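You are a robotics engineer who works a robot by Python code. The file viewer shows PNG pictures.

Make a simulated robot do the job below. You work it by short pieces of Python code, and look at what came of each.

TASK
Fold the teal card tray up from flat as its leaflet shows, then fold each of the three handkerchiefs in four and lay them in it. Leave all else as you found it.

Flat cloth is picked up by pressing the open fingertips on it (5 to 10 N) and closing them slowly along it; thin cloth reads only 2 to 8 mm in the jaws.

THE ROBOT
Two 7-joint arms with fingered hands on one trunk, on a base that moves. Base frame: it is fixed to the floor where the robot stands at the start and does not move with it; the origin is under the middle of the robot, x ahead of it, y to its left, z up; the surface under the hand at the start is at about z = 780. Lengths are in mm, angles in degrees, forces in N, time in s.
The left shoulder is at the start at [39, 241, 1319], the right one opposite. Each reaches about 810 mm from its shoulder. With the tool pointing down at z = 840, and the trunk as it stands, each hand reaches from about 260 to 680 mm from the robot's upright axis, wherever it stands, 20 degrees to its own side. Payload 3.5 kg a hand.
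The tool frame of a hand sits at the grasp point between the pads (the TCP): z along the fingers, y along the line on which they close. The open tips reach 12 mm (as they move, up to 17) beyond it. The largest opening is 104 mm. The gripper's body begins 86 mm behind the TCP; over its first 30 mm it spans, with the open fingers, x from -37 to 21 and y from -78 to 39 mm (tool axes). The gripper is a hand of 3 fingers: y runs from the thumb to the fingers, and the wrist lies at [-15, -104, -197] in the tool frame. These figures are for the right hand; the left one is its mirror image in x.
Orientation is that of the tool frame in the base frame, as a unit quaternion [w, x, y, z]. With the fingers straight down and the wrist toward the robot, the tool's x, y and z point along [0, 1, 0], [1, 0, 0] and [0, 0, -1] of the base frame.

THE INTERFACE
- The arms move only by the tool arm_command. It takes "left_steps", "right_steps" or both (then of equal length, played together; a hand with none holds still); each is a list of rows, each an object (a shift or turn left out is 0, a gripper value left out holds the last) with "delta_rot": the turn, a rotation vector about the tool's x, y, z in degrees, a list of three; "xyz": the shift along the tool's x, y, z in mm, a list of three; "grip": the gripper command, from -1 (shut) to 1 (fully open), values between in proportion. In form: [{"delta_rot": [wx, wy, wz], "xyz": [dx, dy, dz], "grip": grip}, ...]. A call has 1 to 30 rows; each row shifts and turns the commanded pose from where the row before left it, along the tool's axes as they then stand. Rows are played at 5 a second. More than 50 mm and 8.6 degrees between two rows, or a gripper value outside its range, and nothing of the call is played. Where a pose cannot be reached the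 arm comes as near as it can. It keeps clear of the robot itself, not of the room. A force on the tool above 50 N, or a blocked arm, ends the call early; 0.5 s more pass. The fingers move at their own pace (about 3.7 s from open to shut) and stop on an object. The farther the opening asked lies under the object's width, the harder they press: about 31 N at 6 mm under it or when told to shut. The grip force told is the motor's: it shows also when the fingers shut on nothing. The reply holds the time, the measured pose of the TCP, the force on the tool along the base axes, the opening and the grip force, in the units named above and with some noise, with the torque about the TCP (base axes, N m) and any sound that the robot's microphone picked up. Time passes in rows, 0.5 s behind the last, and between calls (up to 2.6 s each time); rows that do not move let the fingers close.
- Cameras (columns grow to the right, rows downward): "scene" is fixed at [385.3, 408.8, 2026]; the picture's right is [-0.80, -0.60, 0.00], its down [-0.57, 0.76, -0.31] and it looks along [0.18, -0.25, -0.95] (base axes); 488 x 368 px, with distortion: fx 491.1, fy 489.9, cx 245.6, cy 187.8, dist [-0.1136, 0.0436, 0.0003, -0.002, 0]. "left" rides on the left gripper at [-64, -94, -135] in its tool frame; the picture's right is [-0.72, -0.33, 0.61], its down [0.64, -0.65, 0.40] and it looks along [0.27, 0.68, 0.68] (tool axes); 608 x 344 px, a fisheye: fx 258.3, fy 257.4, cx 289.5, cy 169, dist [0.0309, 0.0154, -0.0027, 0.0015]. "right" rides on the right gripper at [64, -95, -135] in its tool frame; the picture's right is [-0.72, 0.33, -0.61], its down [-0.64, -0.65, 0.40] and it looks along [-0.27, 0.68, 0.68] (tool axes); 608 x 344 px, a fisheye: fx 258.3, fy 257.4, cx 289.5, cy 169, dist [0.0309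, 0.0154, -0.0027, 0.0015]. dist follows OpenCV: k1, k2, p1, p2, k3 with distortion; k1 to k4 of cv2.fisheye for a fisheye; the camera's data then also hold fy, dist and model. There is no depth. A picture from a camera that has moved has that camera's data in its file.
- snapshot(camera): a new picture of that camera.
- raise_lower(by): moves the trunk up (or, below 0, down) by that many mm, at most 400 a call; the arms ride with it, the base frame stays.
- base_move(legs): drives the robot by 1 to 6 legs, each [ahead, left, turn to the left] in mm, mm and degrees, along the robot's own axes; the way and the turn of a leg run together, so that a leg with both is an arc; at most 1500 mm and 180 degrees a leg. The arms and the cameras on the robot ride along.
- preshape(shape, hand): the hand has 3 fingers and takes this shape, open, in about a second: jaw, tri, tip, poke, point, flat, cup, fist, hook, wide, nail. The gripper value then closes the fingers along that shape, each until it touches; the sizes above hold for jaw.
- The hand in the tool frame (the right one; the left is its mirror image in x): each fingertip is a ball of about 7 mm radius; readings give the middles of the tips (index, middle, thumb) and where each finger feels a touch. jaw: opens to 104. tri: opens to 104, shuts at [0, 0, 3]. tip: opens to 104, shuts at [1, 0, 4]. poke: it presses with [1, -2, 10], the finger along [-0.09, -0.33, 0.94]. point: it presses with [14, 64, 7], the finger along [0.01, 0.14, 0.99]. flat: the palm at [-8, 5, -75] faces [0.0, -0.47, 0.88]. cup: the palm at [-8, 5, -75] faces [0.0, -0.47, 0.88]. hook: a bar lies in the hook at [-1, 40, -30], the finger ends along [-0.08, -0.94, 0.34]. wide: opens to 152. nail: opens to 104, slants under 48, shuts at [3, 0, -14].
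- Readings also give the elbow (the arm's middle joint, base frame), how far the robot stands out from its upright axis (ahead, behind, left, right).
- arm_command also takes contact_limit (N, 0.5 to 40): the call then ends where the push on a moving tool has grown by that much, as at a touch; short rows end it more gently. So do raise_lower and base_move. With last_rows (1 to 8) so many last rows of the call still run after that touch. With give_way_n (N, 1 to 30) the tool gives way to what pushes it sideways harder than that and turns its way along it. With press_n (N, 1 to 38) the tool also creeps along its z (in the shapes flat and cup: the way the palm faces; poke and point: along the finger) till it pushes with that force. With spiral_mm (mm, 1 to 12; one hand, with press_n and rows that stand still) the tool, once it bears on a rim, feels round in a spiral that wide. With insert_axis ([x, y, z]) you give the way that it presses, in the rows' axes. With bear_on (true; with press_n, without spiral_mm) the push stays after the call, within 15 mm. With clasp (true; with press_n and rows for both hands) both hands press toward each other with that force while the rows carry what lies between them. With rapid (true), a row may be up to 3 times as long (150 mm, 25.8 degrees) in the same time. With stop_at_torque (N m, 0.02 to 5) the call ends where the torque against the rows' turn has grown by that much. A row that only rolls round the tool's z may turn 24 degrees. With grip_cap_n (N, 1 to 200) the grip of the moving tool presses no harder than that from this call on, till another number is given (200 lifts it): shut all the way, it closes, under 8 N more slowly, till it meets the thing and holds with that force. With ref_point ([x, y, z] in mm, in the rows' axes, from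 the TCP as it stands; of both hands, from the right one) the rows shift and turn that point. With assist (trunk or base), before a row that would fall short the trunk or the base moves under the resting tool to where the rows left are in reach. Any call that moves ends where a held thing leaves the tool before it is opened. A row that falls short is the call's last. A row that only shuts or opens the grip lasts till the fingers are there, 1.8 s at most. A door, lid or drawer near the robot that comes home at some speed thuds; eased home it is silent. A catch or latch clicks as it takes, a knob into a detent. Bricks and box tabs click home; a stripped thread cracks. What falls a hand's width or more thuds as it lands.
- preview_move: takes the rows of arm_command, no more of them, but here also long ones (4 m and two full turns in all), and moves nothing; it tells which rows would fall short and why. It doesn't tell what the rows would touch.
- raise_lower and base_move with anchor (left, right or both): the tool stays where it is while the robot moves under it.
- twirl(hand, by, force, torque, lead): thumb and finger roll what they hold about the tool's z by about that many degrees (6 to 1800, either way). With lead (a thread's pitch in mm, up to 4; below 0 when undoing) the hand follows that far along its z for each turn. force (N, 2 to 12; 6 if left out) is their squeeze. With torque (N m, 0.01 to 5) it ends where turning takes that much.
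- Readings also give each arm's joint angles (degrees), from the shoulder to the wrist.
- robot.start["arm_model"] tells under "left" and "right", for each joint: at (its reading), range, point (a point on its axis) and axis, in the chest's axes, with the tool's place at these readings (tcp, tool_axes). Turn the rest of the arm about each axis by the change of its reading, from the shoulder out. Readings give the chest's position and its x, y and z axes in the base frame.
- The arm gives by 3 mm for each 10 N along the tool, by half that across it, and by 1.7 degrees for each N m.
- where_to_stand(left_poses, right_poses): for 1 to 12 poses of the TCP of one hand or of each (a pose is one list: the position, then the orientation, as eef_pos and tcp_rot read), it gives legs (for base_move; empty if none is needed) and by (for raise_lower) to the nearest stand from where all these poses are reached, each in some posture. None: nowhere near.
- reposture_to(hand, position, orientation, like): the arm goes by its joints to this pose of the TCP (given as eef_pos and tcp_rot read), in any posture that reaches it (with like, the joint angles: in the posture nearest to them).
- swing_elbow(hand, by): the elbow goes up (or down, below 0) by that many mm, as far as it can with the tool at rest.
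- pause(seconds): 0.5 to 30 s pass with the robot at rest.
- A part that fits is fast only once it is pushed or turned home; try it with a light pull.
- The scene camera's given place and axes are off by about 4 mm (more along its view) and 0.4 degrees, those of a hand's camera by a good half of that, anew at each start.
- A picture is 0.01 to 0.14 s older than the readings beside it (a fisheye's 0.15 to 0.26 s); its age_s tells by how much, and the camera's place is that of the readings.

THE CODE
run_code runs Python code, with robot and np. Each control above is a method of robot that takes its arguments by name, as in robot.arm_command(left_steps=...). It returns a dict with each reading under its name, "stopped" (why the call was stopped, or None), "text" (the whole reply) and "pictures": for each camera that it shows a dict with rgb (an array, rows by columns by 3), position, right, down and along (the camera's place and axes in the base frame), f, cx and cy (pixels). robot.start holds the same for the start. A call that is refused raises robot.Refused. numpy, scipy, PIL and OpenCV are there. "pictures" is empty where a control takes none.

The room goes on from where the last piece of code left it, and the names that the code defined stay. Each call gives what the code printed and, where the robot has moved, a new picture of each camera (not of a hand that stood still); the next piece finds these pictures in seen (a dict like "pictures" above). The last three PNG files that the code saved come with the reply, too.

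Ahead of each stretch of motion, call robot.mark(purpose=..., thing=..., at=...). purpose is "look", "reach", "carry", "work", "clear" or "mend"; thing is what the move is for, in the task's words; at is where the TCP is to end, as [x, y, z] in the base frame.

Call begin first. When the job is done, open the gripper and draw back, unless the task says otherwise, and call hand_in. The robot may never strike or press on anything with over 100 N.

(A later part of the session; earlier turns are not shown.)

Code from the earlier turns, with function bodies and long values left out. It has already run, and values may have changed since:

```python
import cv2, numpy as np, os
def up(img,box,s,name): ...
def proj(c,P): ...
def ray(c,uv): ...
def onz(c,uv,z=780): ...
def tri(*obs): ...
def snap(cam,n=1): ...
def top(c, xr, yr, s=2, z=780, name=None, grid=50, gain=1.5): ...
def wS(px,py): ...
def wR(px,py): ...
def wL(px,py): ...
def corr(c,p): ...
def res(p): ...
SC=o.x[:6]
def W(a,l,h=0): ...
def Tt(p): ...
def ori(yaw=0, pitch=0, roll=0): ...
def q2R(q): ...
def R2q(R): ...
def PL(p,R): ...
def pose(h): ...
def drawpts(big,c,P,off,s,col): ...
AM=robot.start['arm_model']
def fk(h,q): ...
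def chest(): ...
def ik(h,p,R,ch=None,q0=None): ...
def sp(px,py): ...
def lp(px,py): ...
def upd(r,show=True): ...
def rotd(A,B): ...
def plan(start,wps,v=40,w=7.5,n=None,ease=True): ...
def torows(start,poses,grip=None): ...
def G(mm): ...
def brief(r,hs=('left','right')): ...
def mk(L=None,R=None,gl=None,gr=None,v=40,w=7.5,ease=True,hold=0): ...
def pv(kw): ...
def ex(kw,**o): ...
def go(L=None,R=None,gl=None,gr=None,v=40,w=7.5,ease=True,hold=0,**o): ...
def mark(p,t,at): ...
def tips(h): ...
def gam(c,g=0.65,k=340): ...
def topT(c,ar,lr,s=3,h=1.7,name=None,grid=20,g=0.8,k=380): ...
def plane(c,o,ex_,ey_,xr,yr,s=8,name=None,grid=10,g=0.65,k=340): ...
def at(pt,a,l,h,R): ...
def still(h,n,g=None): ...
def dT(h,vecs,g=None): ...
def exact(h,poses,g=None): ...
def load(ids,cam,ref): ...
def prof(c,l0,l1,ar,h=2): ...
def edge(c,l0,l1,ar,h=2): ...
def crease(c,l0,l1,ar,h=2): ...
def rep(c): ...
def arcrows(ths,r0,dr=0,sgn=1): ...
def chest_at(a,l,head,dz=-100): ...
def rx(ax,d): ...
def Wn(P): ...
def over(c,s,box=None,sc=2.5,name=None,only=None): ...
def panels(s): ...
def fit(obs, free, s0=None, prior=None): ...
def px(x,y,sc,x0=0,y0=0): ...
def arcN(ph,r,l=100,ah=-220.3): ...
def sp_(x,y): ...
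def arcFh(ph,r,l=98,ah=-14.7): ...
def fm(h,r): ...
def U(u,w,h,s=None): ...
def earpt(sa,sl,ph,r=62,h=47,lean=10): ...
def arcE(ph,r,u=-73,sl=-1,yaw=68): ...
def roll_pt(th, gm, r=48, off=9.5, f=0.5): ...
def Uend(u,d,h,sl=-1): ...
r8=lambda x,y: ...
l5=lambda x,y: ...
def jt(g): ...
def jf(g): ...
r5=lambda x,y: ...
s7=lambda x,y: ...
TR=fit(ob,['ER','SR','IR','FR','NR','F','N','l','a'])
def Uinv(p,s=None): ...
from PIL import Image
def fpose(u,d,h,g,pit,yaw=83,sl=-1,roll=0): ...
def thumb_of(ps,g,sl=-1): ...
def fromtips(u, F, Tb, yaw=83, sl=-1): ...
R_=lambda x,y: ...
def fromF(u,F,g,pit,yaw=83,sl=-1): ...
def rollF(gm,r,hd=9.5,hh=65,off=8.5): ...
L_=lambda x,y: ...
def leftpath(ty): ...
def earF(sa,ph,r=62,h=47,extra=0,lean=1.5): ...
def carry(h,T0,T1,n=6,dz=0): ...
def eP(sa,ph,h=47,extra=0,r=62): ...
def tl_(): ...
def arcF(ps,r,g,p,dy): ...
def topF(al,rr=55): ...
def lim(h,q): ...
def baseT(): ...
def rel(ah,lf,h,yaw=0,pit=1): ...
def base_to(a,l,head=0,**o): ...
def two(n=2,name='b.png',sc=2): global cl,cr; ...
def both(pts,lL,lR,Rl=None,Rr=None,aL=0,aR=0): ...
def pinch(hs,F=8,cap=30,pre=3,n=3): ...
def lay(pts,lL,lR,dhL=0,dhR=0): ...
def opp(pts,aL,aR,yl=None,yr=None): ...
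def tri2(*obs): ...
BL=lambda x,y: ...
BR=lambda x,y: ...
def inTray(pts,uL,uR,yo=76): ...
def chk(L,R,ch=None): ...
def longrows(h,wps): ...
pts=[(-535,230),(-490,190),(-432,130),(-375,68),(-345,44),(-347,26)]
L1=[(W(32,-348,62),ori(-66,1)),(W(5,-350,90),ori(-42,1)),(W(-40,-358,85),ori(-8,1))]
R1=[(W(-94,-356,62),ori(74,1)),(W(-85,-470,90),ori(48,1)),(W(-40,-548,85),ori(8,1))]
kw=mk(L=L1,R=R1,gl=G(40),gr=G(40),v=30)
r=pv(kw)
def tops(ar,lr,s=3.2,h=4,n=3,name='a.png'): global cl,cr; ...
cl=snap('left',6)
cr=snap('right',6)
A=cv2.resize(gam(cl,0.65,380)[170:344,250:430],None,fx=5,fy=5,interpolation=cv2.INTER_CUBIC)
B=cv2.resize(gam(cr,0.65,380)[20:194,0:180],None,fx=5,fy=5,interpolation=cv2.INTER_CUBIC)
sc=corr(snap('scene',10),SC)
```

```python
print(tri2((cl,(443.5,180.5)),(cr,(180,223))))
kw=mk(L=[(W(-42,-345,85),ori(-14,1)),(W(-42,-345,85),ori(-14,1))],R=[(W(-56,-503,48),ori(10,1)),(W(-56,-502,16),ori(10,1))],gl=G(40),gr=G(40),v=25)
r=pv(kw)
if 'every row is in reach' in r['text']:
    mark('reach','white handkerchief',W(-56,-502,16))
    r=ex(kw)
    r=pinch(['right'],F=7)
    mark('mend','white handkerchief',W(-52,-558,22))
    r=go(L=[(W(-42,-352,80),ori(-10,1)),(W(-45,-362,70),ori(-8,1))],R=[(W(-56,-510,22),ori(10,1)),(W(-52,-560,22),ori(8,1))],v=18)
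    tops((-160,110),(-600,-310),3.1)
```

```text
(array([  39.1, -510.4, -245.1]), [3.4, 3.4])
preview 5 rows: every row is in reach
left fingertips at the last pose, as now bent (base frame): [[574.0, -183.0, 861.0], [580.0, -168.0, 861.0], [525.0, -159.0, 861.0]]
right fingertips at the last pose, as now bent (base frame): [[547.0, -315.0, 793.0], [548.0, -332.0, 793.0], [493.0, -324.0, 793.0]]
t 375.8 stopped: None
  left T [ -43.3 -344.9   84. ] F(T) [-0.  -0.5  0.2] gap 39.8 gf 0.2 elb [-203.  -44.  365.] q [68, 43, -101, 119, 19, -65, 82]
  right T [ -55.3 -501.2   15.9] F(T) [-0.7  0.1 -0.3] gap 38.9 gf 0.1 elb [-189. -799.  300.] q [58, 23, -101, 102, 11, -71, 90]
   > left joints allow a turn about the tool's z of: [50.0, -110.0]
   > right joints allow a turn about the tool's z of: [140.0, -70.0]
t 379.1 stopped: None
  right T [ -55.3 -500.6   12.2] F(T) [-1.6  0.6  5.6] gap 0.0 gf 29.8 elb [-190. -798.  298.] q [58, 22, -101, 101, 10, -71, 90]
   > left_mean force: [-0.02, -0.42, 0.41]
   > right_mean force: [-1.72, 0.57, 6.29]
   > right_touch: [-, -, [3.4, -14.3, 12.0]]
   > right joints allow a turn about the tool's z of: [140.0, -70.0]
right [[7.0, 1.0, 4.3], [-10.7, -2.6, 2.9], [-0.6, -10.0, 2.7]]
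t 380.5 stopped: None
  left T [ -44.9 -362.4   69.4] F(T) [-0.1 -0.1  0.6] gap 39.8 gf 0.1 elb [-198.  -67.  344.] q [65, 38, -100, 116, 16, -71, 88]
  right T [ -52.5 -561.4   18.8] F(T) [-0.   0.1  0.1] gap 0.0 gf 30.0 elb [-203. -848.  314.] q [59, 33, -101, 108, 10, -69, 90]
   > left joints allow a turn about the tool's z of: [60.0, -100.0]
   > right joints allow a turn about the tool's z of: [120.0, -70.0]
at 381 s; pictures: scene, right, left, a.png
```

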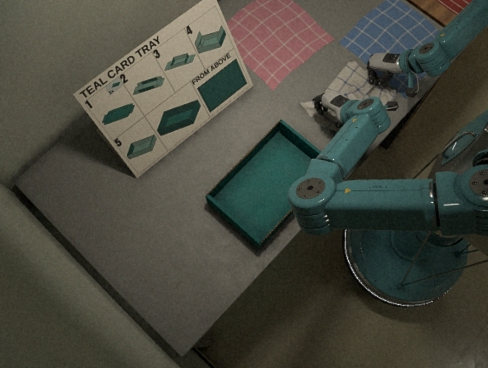

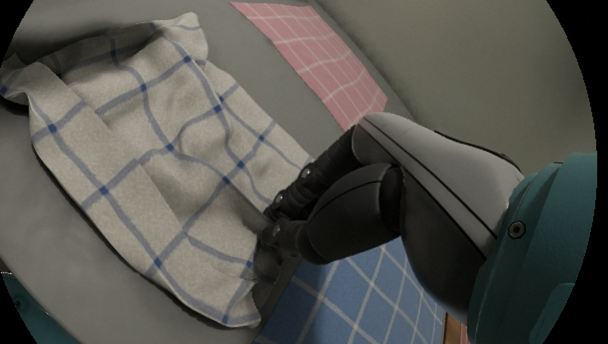

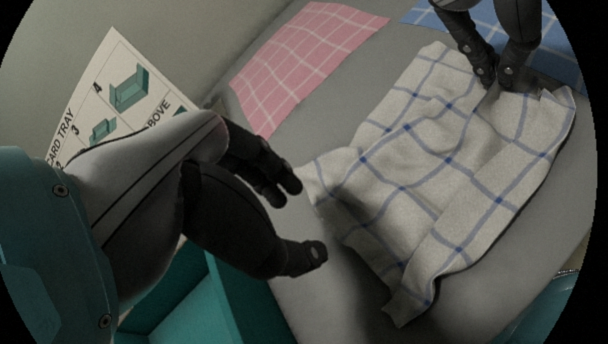

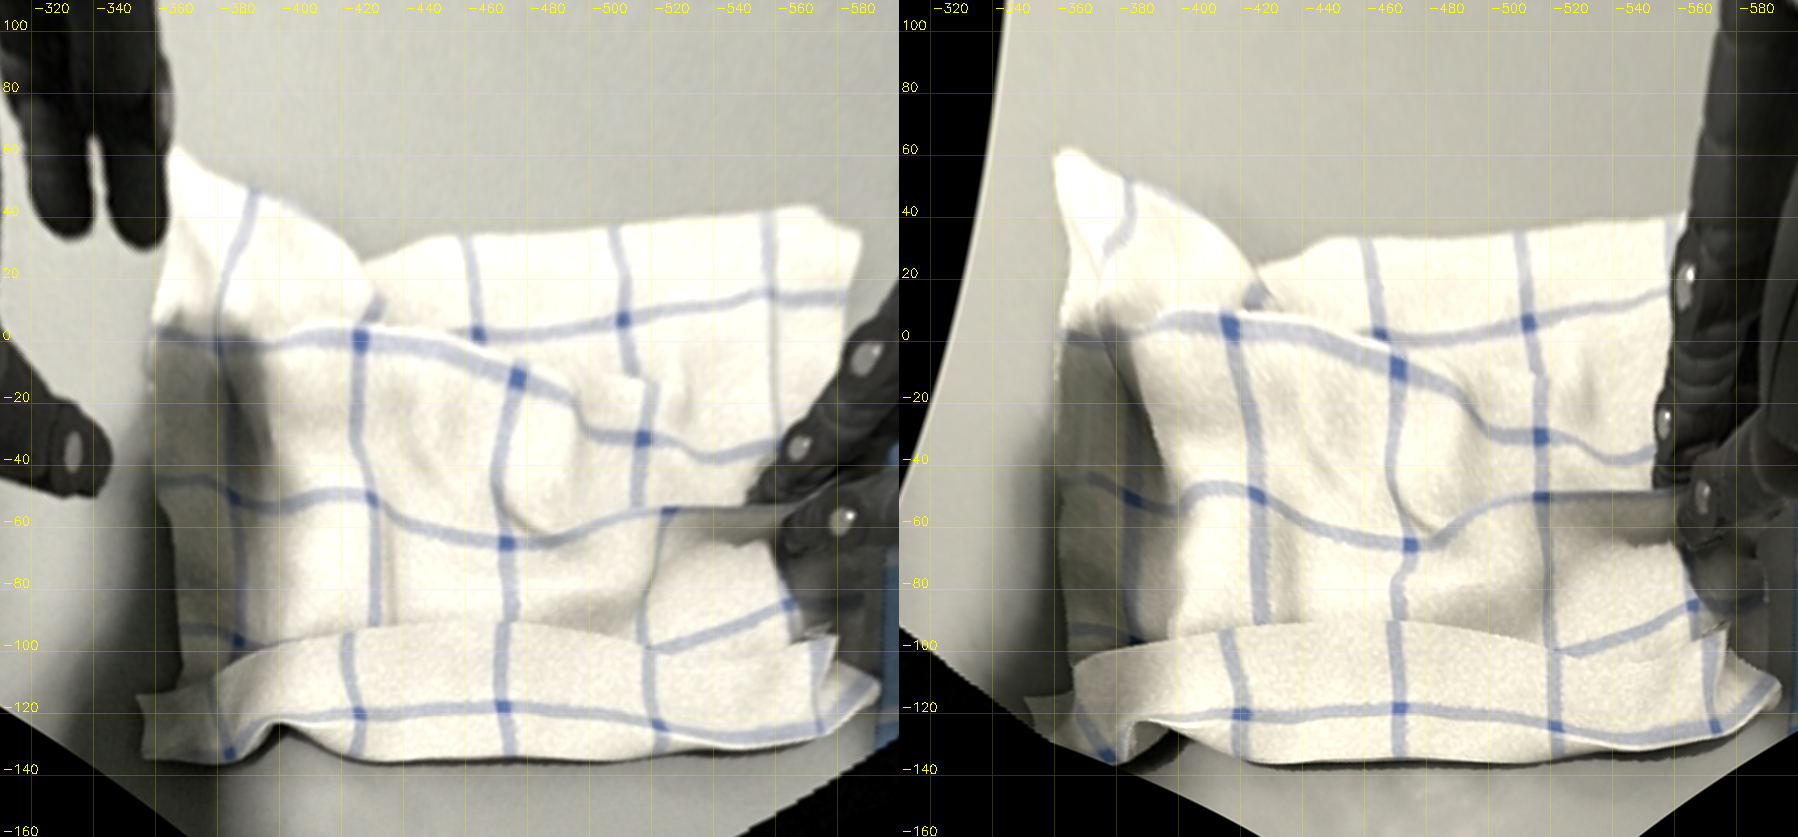

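```python
kw=mk(L=[(W(-50,-385,42),ori(-12,1)),(W(-50,-386,17),ori(-12,1))],gl=G(40),v=22)
r=pv(kw)
if 'every row is in reach' in r['text']:
    mark('reach','white handkerchief',W(-50,-386,17))
    r=ex(kw)
    r=pinch(['left'],F=7)
    mark('work','white handkerchief',W(0,-372,165))
    r=go(L=[(W(-48,-382,50),ori(-8,1)),(W(-30,-375,120),ori(-5,1)),(W(0,-372,165),ori(-4,1))],R=[(W(-49,-561,50),ori(8,1)),(W(-30,-557,120),ori(5,1)),(W(0,-555,165),ori(4,1))],v=25)
    robot.snapshot(camera='left')
    two(2)
```

```text
preview 4 rows: every row is in reach
left fingertips at the last pose, as now bent (base frame): [[564.0, -222.0, 794.0], [569.0, -206.0, 794.0], [513.0, -199.0, 794.0]]
t 381.8 stopped: None
  left T [ -50.  -385.7   16.6] F(T) [-0.3 -0.2  0.3] gap 39.8 gf 0.0 elb [-196.  -94.  319.] q [61, 32, -103, 106, 10, -65, 89]
   > left joints allow a turn about the tool's z of: [70.0, -120.0]
t 385.2 stopped: None
  left T [ -49.4 -385.8   12.3] F(T) [-1.1  0.4  6.7] gap 0.0 gf 29.4 elb [-198.  -95.  316.] q [60, 31, -103, 106, 10, -65, 88]
   > left_mean force: [-1.34, 0.2, 6.11]
   > left_touch: [-, -, [-3.8, -15.8, 12.0]]
   > right_mean force: [-0.72, 0.97, -0.11]
   > left joints allow a turn about the tool's z of: [70.0, -130.0]
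left [[-5.7, 2.7, 3.9], [10.8, 0.8, 4.0], [0.2, -10.2, 3.1]]
t 387.3 stopped: None
  left T [  -1.  -371.2  162.1] F(T) [-0.2 -0.1  0.2] gap 0.0 gf 30.1 elb [-169.  -77.  387.] q [75, 35, -91, 117, 32, -80, 83]
  right T [  -0.7 -554.6  164.9] F(T) [-0.9  0.7 -1.9] gap 0.0 gf 30.1 elb [-167. -850.  380.] q [74, 33, -89, 116, 31, -82, 83]
   > left joints allow a turn about the tool's z of: [220.0, -110.0]
   > right joints allow a turn about the tool's z of: [100.0, -220.0]
at 388 s; pictures: scene, right, left, b.png
```

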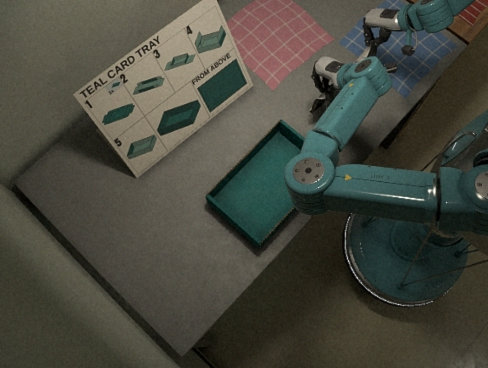

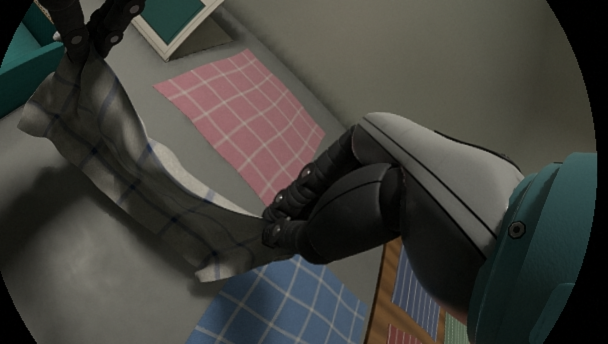

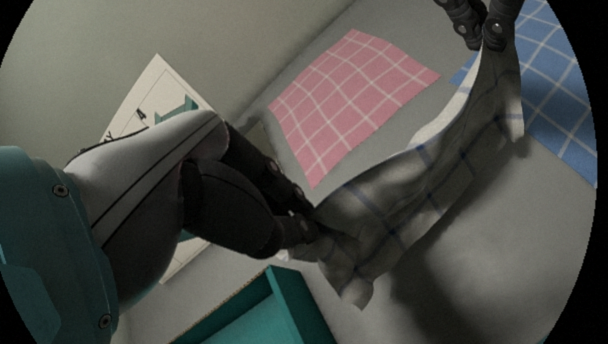

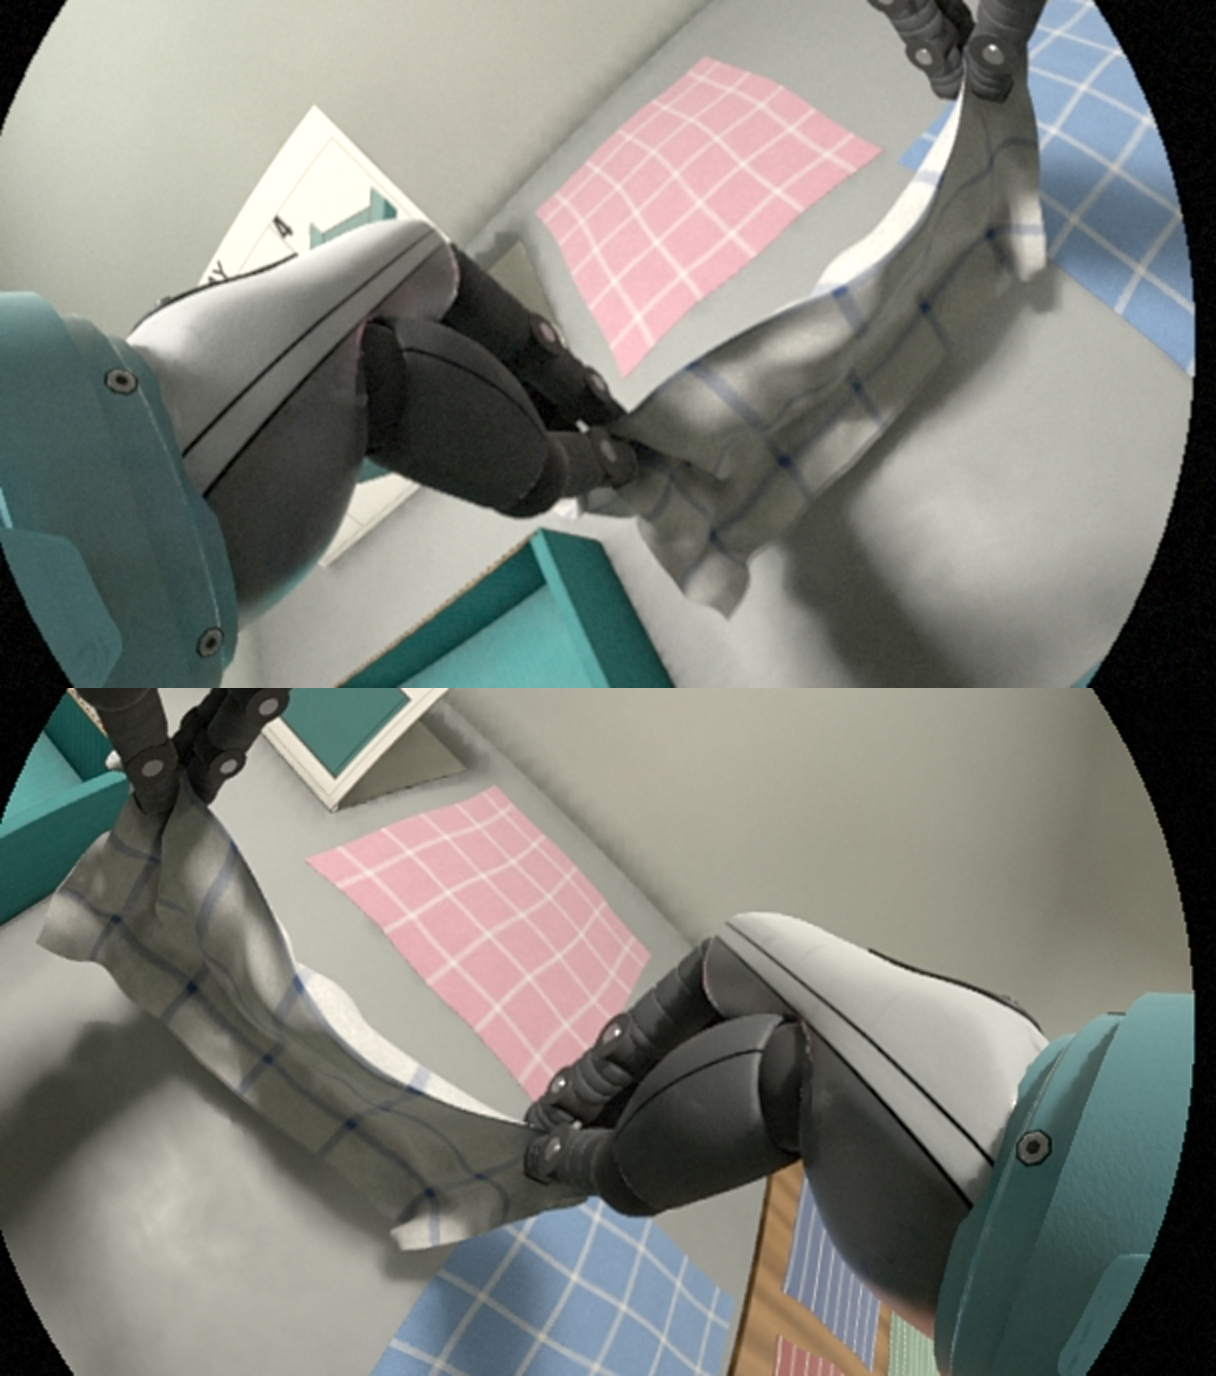

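```python
for n,a,b in[('nl',(728,616),(38,942)),('nr',(1040,277),(402,1247)),('fl',(560,512),(110,760)),('s2',(692,368),(233,842)),('s3',(840,290),(299,983)),('s4',(928,187),(414,1088)),('b1',(713,538),(117,918)),('b2',(785,461),(192,987)),('b3',(856,386),(268,1058)),('b4',(925,307),(351,1124)),('b5',(990,234),(430,1192)),('e3',(880,421),(240,1094))]:
    print(n,tri2(BL(*a),BR(*b)))
```

```text
nl (array([ -61.6, -354.3,   90.6]), [0.9, 0.9])
nr (array([ -34.1, -560.4,   50.8]), [0.5, 0.5])
fl (array([ -16.8, -347. ,  159.9]), [3.2, 3.2])
s2 (array([ -12.5, -413.6,  170.7]), [0.2, 0.2])
s3 (array([ -24.2, -461.7,  162.5]), [1.0, 1.0])
s4 (array([ -19.1, -508.8,  157. ]), [1.9, 1.9])
b1 (array([ -29.2, -366.4,   91.2]), [0.0, 0.0])
b2 (array([ -18.8, -409.2,   79.2]), [0.7, 0.7])
b3 (array([ -12.3, -454.9,   70.5]), [1.3, 1.3])
b4 (array([  -9.3, -503.3,   72.4]), [0.9, 0.9])
b5 (array([ -10.6, -551. ,   75.7]), [1.3, 1.3])
e3 (array([ -26.5, -453.9,   49.1]), [2.3, 2.3])
at 388 s; pictures: none, as the robot has not moved
```

```python
mark('work','white handkerchief',W(0,-364,165))
r=go(L=[(W(0,-364,165),ori(0,1))],R=[(W(0,-559,165),ori(0,1))],v=10)
robot.snapshot(camera='left')
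two(2)
sc=corr(snap('scene',8),SC);up(gam(sc,0.6,380),(310,20,430,140),8,'a.png')
```

```text
t 388.6 stopped: None
  left T [   0.7 -364.6  165. ] F(T) [ 0.1 -1.5  0.2] gap 0.0 gf 30.3 elb [-169.  -78.  386.] q [75, 35, -91, 117, 31, -83, 86]
  right T [ 5.000e-01 -5.598e+02  1.653e+02] F(T) [-0.1  2.2 -0.5] gap 0.0 gf 30.2 elb [-165. -848.  381.] q [74, 33, -90, 116, 31, -85, 86]
   > left joints allow a turn about the tool's z of: [230.0, -100.0]
   > right joints allow a turn about the tool's z of: [100.0, -230.0]
at 389 s; pictures: scene, right, left, b.png, a.png
```

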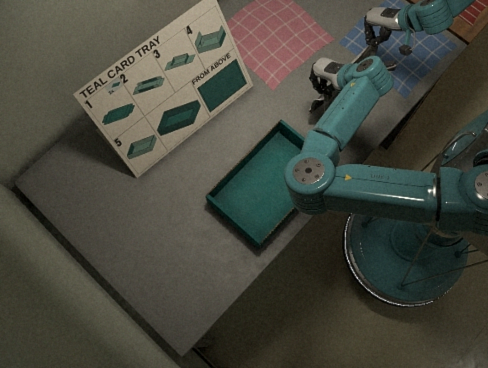

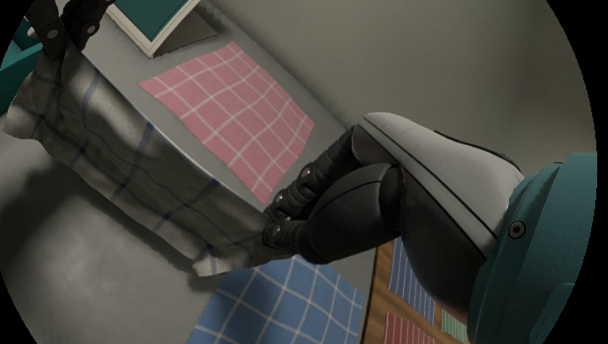

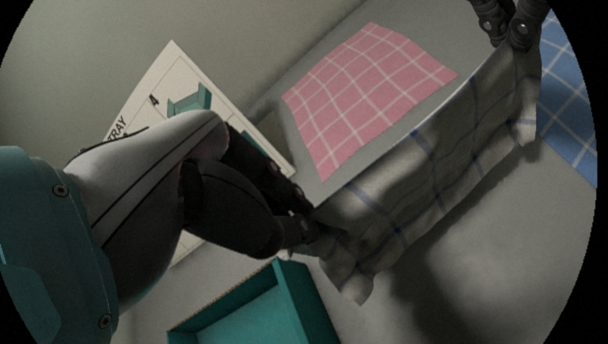

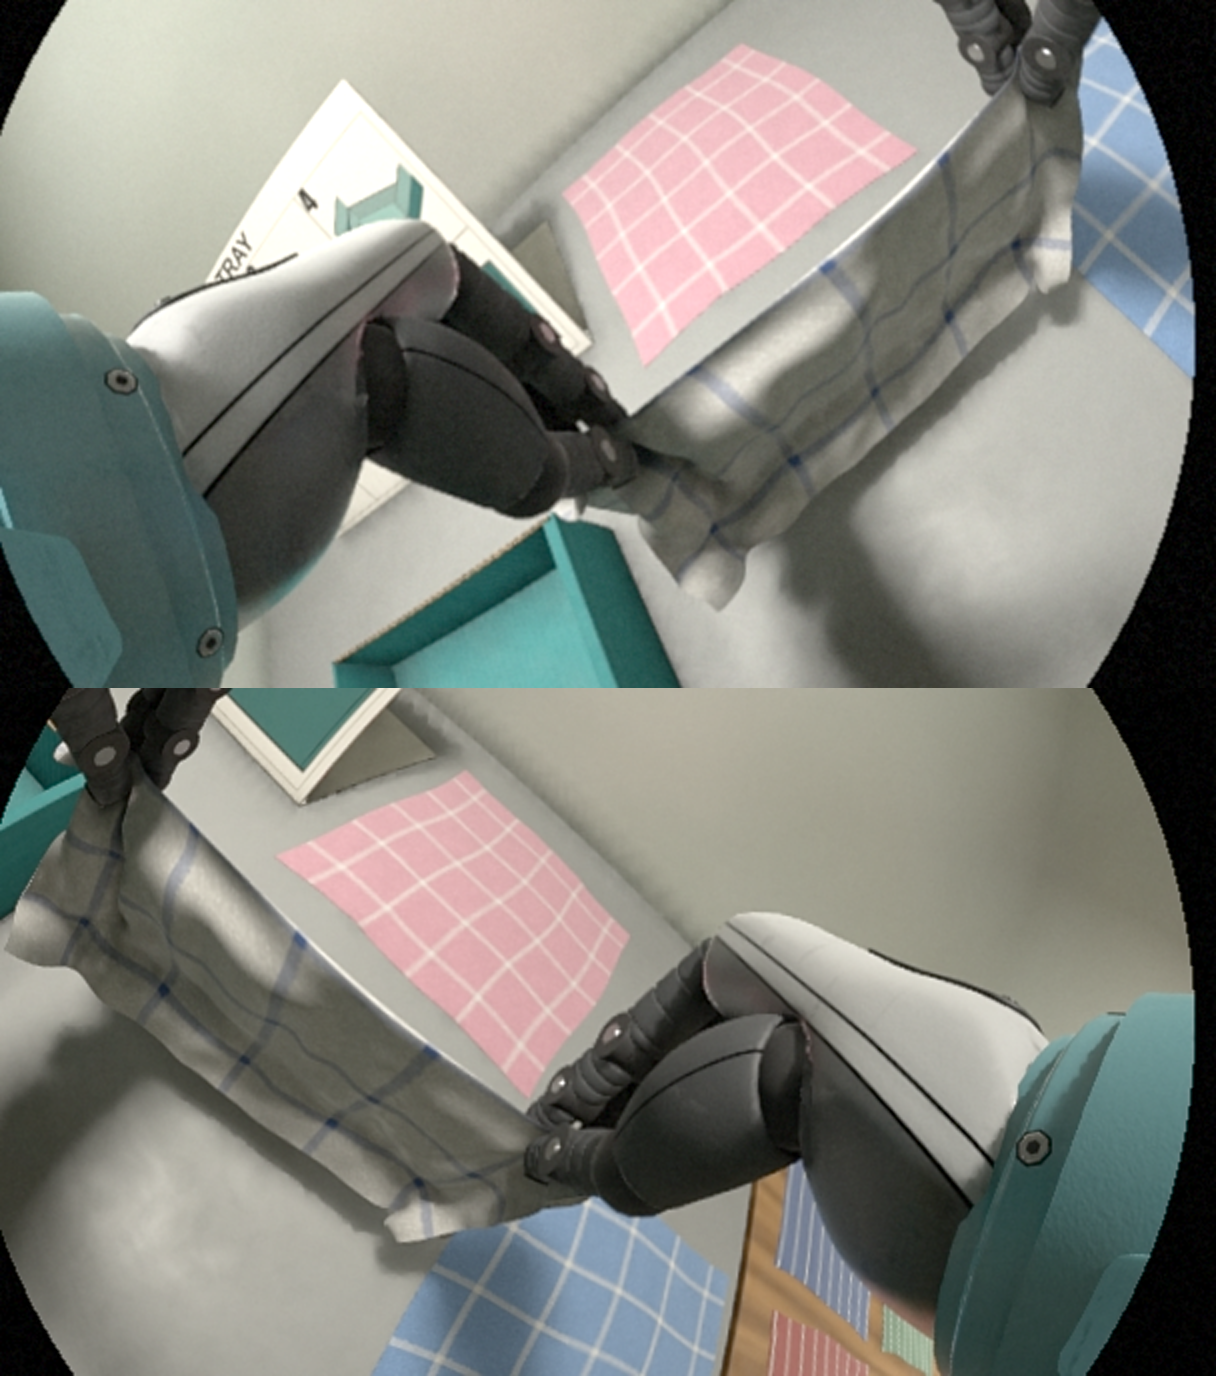

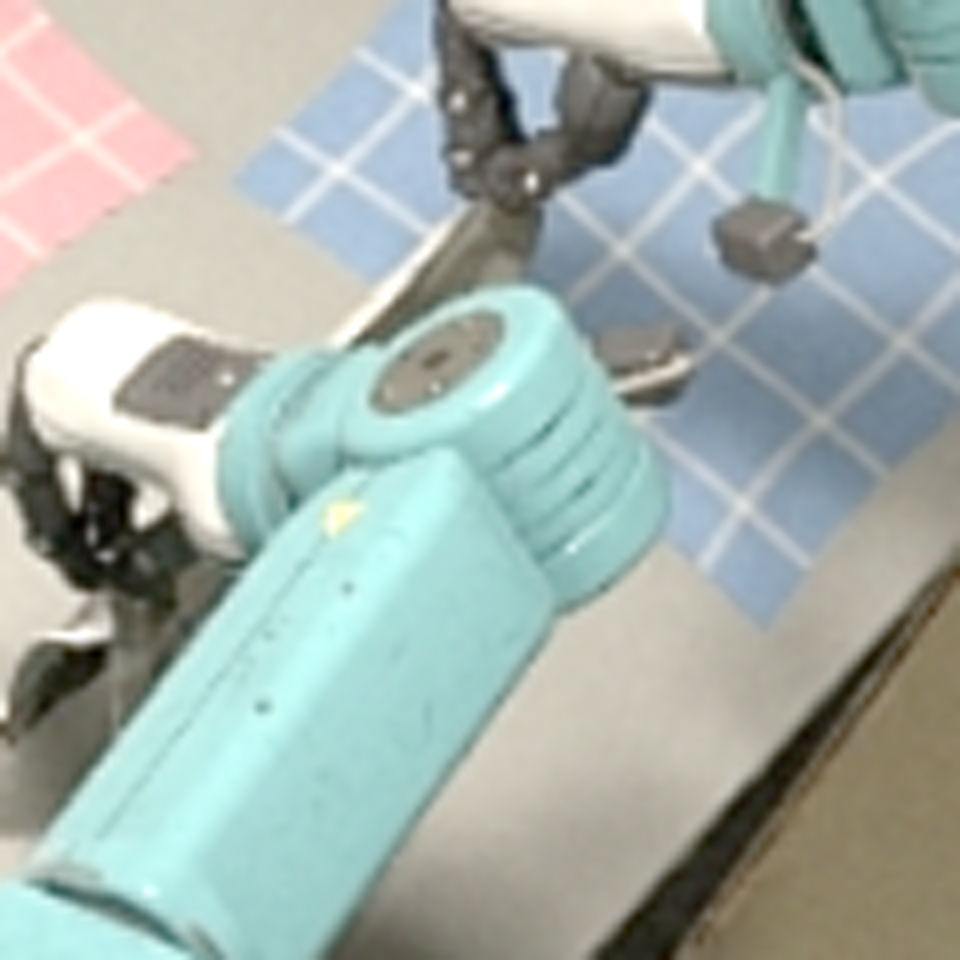

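```python
print(Tt(pose('left')[0]).round(1),Tt(pose('right')[0]).round(1),np.round(baseT(),1))
mark('work','white handkerchief',W(-100,-334,165))
r=base_to(-568,-437,0)
pl,pr=Tt(pose('left')[0]),Tt(pose('right')[0]);print(pl,pr)
pts=[(-170,155,3),(-225,110,6),(-236,60,6),(-205,42,4),(-120,36,0),(-30,30,-8),(8,22,-12)]
kw=mk(L=[(W(a,-335,h),ori(-2,p)) for a,h,p in pts],R=[(W(a,-529,h),ori(2,p)) for a,h,p in pts],v=26)
r=pv(kw)
```

```text
[   0.7 -364.6  165. ] [ 5.000e-01 -5.598e+02  1.653e+02] [-4.680e+02 -4.672e+02 -1.000e-01]
t 390.5 stopped: None
  left T [-101.3 -332.1  165.3] F(T) [-0.4 -1.7  0.5] gap 0.0 gf 29.4 elb [-271.  -46.  386.] q [75, 35, -91, 117, 31, -83, 86]
  right T [-101.6 -527.2  165.5] F(T) [-0.8  2.   0.3] gap 0.0 gf 29.2 elb [-266. -816.  381.] q [74, 33, -90, 116, 31, -84, 86]
base [-5.691e+02 -4.398e+02  2.000e-01] [510.0, 240.0, 450.0, 440.0]
[-101.30269739 -332.0937571   165.3       ] [-101.59139801 -527.21517225  165.5       ]
preview 18 rows: every row is in reach
left fingertips at the last pose, as now bent (base frame): [[604.0, -171.0, 797.0], [604.0, -154.0, 798.0], [592.0, -164.0, 801.0]]
right fingertips at the last pose, as now bent (base frame): [[582.0, -351.0, 798.0], [578.0, -369.0, 800.0], [571.0, -357.0, 801.0]]
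at 391 s; pictures: scene, right, left
```

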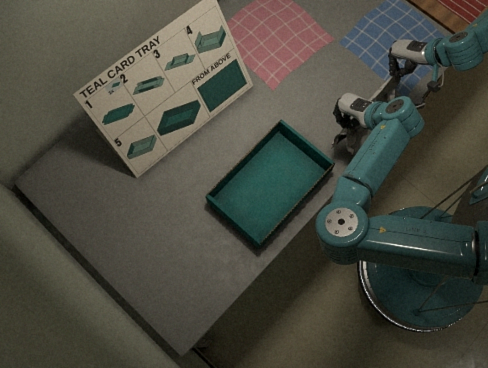

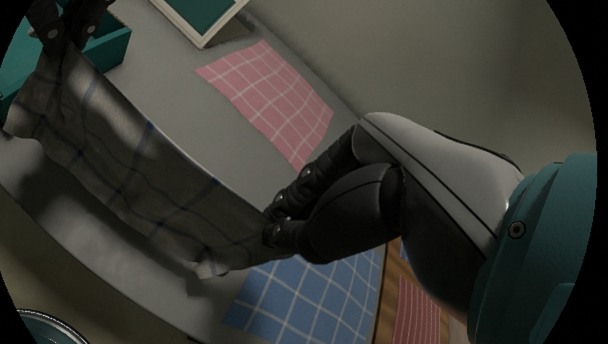

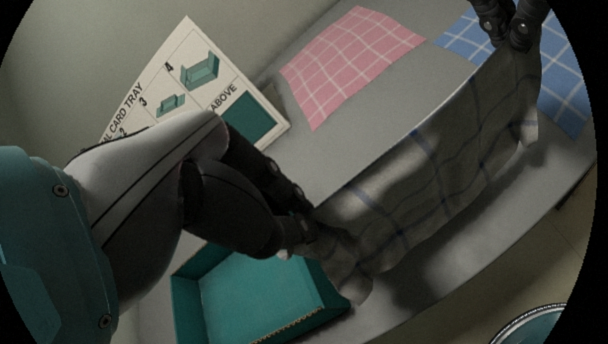

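```python
mark('work','white handkerchief',W(8,-335,22))
r=ex(kw)
two(2)
tops((-160,60),(-600,-280),2.8,h=5)
```

```text
t 395.4 stopped: None
  left T [   7.8 -336.2   21.8] F(T) [ 0.1 -0.8  0. ] gap 0.0 gf 29.7 elb [-246. -153.  352.] q [71, 14, -97, 56, 54, -51, 57]
  right T [   8.7 -529.9   21.2] F(T) [-1.1  2.3  0.5] gap 0.0 gf 29.6 elb [-247. -713.  349.] q [70, 12, -96, 55, 53, -51, 56]
   > left joints allow a turn about the tool's z of: [30.0, -40.0]
   > right joints allow a turn about the tool's z of: [40.0, -40.0]
at 395 s; pictures: scene, right, left, b.png, a.png
```

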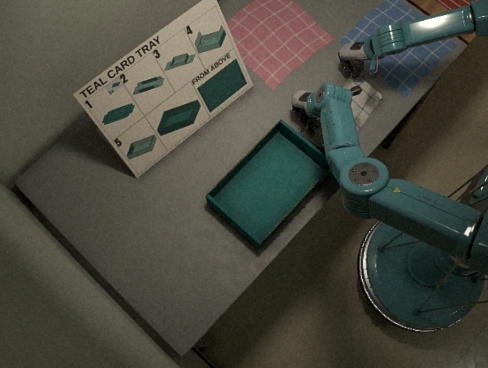

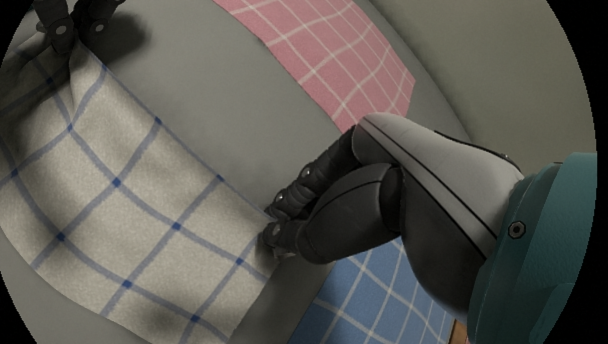

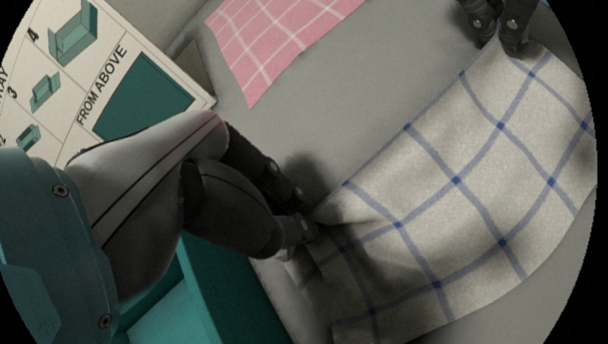

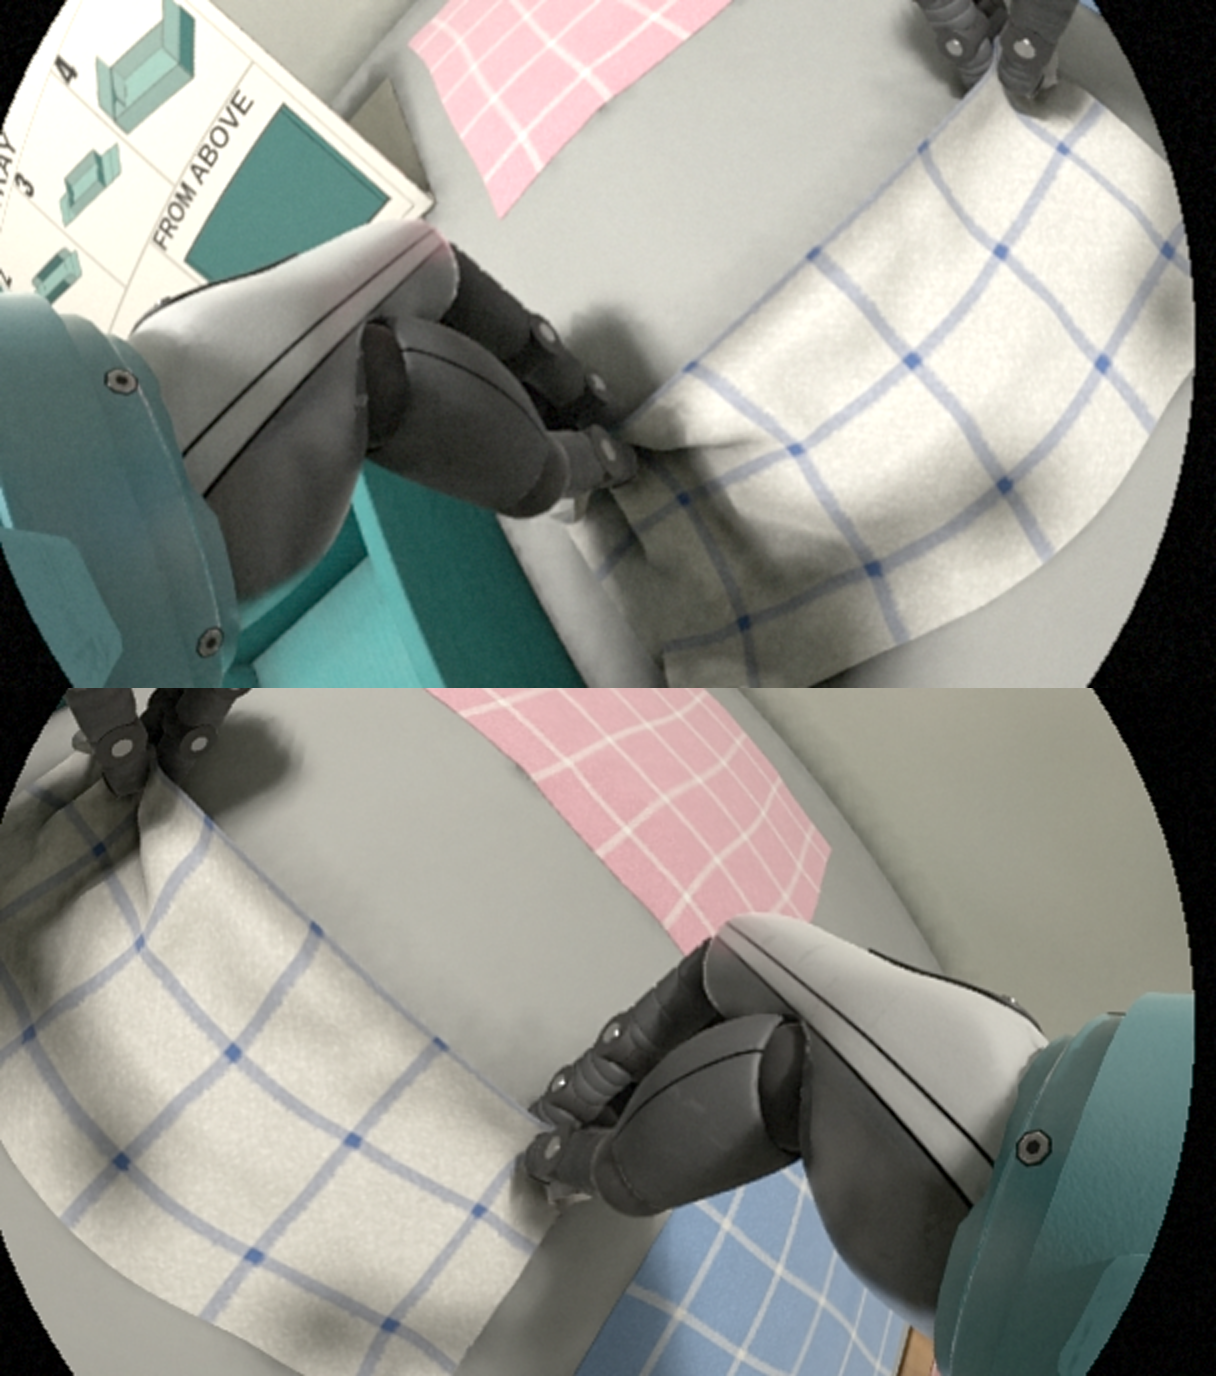

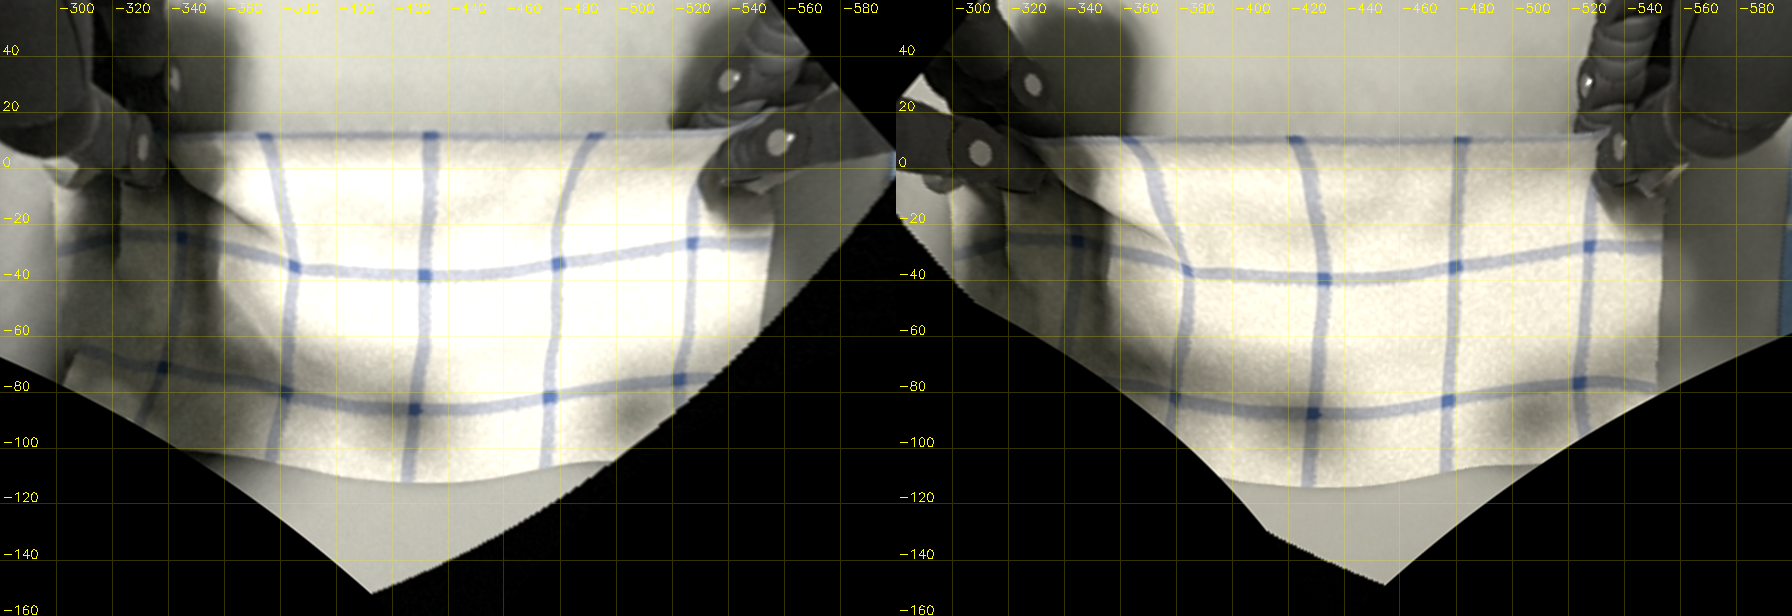

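```python
print(TR)
qL=[70,14,-108,80,48,-28,30];qR=[83,33,-131,105,36,-13,32]
for ba,bl in[(-455,-320),(-440,-310),(-470,-330),(-455,-290)]:
    ch=chest_at(ba,bl,0,dz=-60);print('base',ba,bl)
    for hh,a,y,q0 in(('left',-14,-74,qL),('right',-92,77,qR)):
        q=q0;o=[]
        for l,h in[(-431,15),(-400,150),(-270,125),(-170,75),(-135,25)]:
            e,q,el=ik(hh,W(a,l,h),ori(y,1),ch,q);o.append((round(e,1),np.round(q).astype(int).tolist()))
        print('  ',hh,o)
print(AM['left']['range'])
```

```text
{'a': -50, 'l': -124, 'yaw': 0, 'tilt': 0, 'F': 87, 'N': 89, 'FL': 90, 'FR': 90, 'NL': 90, 'NR': 90, 'EL': 91, 'ER': 91, 'SL': 88, 'SR': 88, 'IL': 91, 'IR': 91}
base -455 -320
   left [(np.float64(0.0), [69, 2, -106, 66, 73, -27, -3]), (np.float64(0.0), [84, 14, -101, 92, 73, -39, 9]), (np.float64(0.0), [82, 36, -104, 102, 79, -34, -7]), (np.float64(0.0), [74, 49, -101, 98, 93, -31, -34]), (np.float64(0.0), [65, 49, -98, 89, 102, -30, -51])]
   right [(np.float64(0.0), [86, 36, -135, 105, 36, -8, 31]), (np.float64(0.0), [112, 34, -139, 123, 52, -13, 34]), (np.float64(0.0), [98, 14, -125, 110, 48, -24, 46]), (np.float64(0.0), [88, -5, -124, 88, 52, -23, 45]), (np.float64(0.0), [81, -14, -129, 71, 56, -18, 41])]
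base -440 -310
   left [(np.float64(0.0), [70, 1, -110, 69, 68, -26, 5]), (np.float64(0.0), [86, 13, -104, 94, 70, -38, 15]), (np.float64(0.0), [86, 35, -108, 105, 75, -31, 1]), (np.float64(0.0), [78, 48, -108, 102, 89, -27, -27]), (np.float64(0.0), [69, 49, -104, 93, 99, -25, -46])]
   right [(np.float64(0.0), [84, 40, -134, 108, 34, -10, 30]), (np.float64(0.0), [109, 39, -137, 126, 53, -17, 30]), (np.float64(0.0), [94, 18, -121, 114, 46, -29, 44]), (np.float64(0.0), [85, -1, -120, 92, 47, -29, 44]), (np.float64(0.0), [78, -10, -123, 77, 49, -24, 41])]
base -470 -330
   left [(np.float64(0.0), [67, 3, -102, 64, 77, -29, -12]), (np.float64(0.0), [82, 16, -97, 89, 75, -41, 2]), (np.float64(0.0), [79, 37, -98, 99, 83, -37, -14]), (np.float64(0.0), [70, 48, -95, 94, 96, -35, -40]), (np.float64(0.0), [62, 48, -91, 85, 104, -34, -56])]
   right [(np.float64(0.0), [87, 33, -136, 101, 38, -6, 32]), (np.float64(0.0), [113, 29, -141, 119, 53, -10, 36]), (np.float64(0.0), [100, 10, -127, 105, 52, -20, 46]), (np.float64(0.0), [91, -9, -128, 82, 59, -18, 44]), (np.float64(0.0), [84, -19, -135, 65, 70, -12, 34])]
base -455 -290
   left [(np.float64(0.0), [67, -3, -103, 60, 74, -29, -6]), (np.float64(0.0), [82, 9, -98, 87, 72, -42, 9]), (np.float64(0.0), [80, 31, -101, 100, 75, -37, -3]), (np.float64(0.0), [74, 45, -101, 98, 87, -32, -27]), (np.float64(0.0), [66, 46, -98, 90, 95, -29, -43])]
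   right [(np.float64(0.0), [88, 39, -139, 105, 36, -4, 30]), (np.float64(0.0), [115, 37, -145, 124, 57, -9, 27]), (np.float64(0.0), [98, 20, -125, 113, 48, -24, 42]), (np.float64(0.0), [87, 1, -123, 93, 49, -25, 44]), (np.float64(0.0), [80, -7, -126, 78, 50, -21, 41])]
[[-66.0, 170.0], [-23.0, 147.0], [-147.0, 147.0], [2.0, 144.0], [-164.0, 164.0], [-115.0, 115.0], [-172.0, 172.0]]
at 395 s; pictures: none, as the robot has not moved
```

```python
mark('clear','white handkerchief',W(12,-336,60))
r=ex({h+'_steps':[dict(xyz=[0,0,0],grip=G(26))] for h in('left','right')})
L1=[(W(14,-338,58),ori(-6,-8)),(W(5,-380,88),ori(-40,-2)),(W(-12,-431,80),ori(-74,1))]
R1=[(W(14,-528,58),ori(6,-8)),(W(-60,-500,88),ori(42,-2)),(W(-94,-431,80),ori(77,1))]
kw=mk(L=L1,R=R1,gl=G(42),gr=G(42),v=30)
r=pv(kw)
if 'every row is in reach' in r['text']:
    mark('reach','white handkerchief',W(-12,-431,80))
    r=ex(kw)
    r=base_to(-447,-322,0,anchor='both')
    tops((-150,50),(-580,-280),3.0,h=6)
    two(2)
```

```text
t 397.2 stopped: None
  left T [   9.3 -335.8   21.8] F(T) [-0.3 -0.4  0. ] gap 25.0 gf 0.0 elb [-246. -154.  352.] q [71, 13, -97, 56, 54, -51, 56]
  right T [   8.  -530.5   21.2] F(T) [-0.9  1.4  0.1] gap 27.7 gf 0.2 elb [-246. -715.  349.] q [70, 13, -96, 55, 53, -51, 57]
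   > left_mean force: [-0.09, -0.09, 0.0]
   > right_mean force: [-0.63, 1.67, 0.23]
   > left joints allow a turn about the tool's z of: [30.0, -40.0]
   > right joints allow a turn about the tool's z of: [40.0, -40.0]
preview 12 rows: every row is in reach
left fingertips at the last pose, as now bent (base frame): [[569.0, -278.0, 857.0], [586.0, -275.0, 857.0], [568.0, -237.0, 857.0]]
right fingertips at the last pose, as now bent (base frame): [[492.0, -226.0, 857.0], [508.0, -232.0, 857.0], [484.0, -267.0, 857.0]]
t 400.1 stopped: None
  left T [ -12.5 -431.1   79.3] F(T) [-0.2 -0.2  0.4] gap 39.6 gf 0.1 elb [-243. -165.  356.] q [71, 12, -86, 52, 99, -45, -46]
  right T [ -94.1 -429.9   80.2] F(T) [-0.5  1.2 -0.1] gap 41.7 gf 0.1 elb [-240. -756.  386.] q [78, 20, -104, 80, 92, -32, -23]
   > left joints allow a turn about the tool's z of: [20.0, -10.0]
   > right joints allow a turn about the tool's z of: [0.0, -60.0]
t 404.2 stopped: None
  left T [ -11.5 -434.5   79.9] F(T) [-0.2 -0.1  0.2] gap 39.6 gf 0.0 elb [-113.  -76.  364.] q [74, 7, -101, 79, 69, -35, 4]
  right T [ -92.5 -433.1   80.2] F(T) [-0.4  0.9  0.9] gap 41.7 gf 0.0 elb [-191. -775.  403.] q [78, 49, -111, 116, 64, -28, -3]
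base [-4.467e+02 -3.194e+02  2.000e-01] [470.0, 240.0, 310.0, 520.0]
at 404 s; pictures: scene, right, left, a.png, b.png
```

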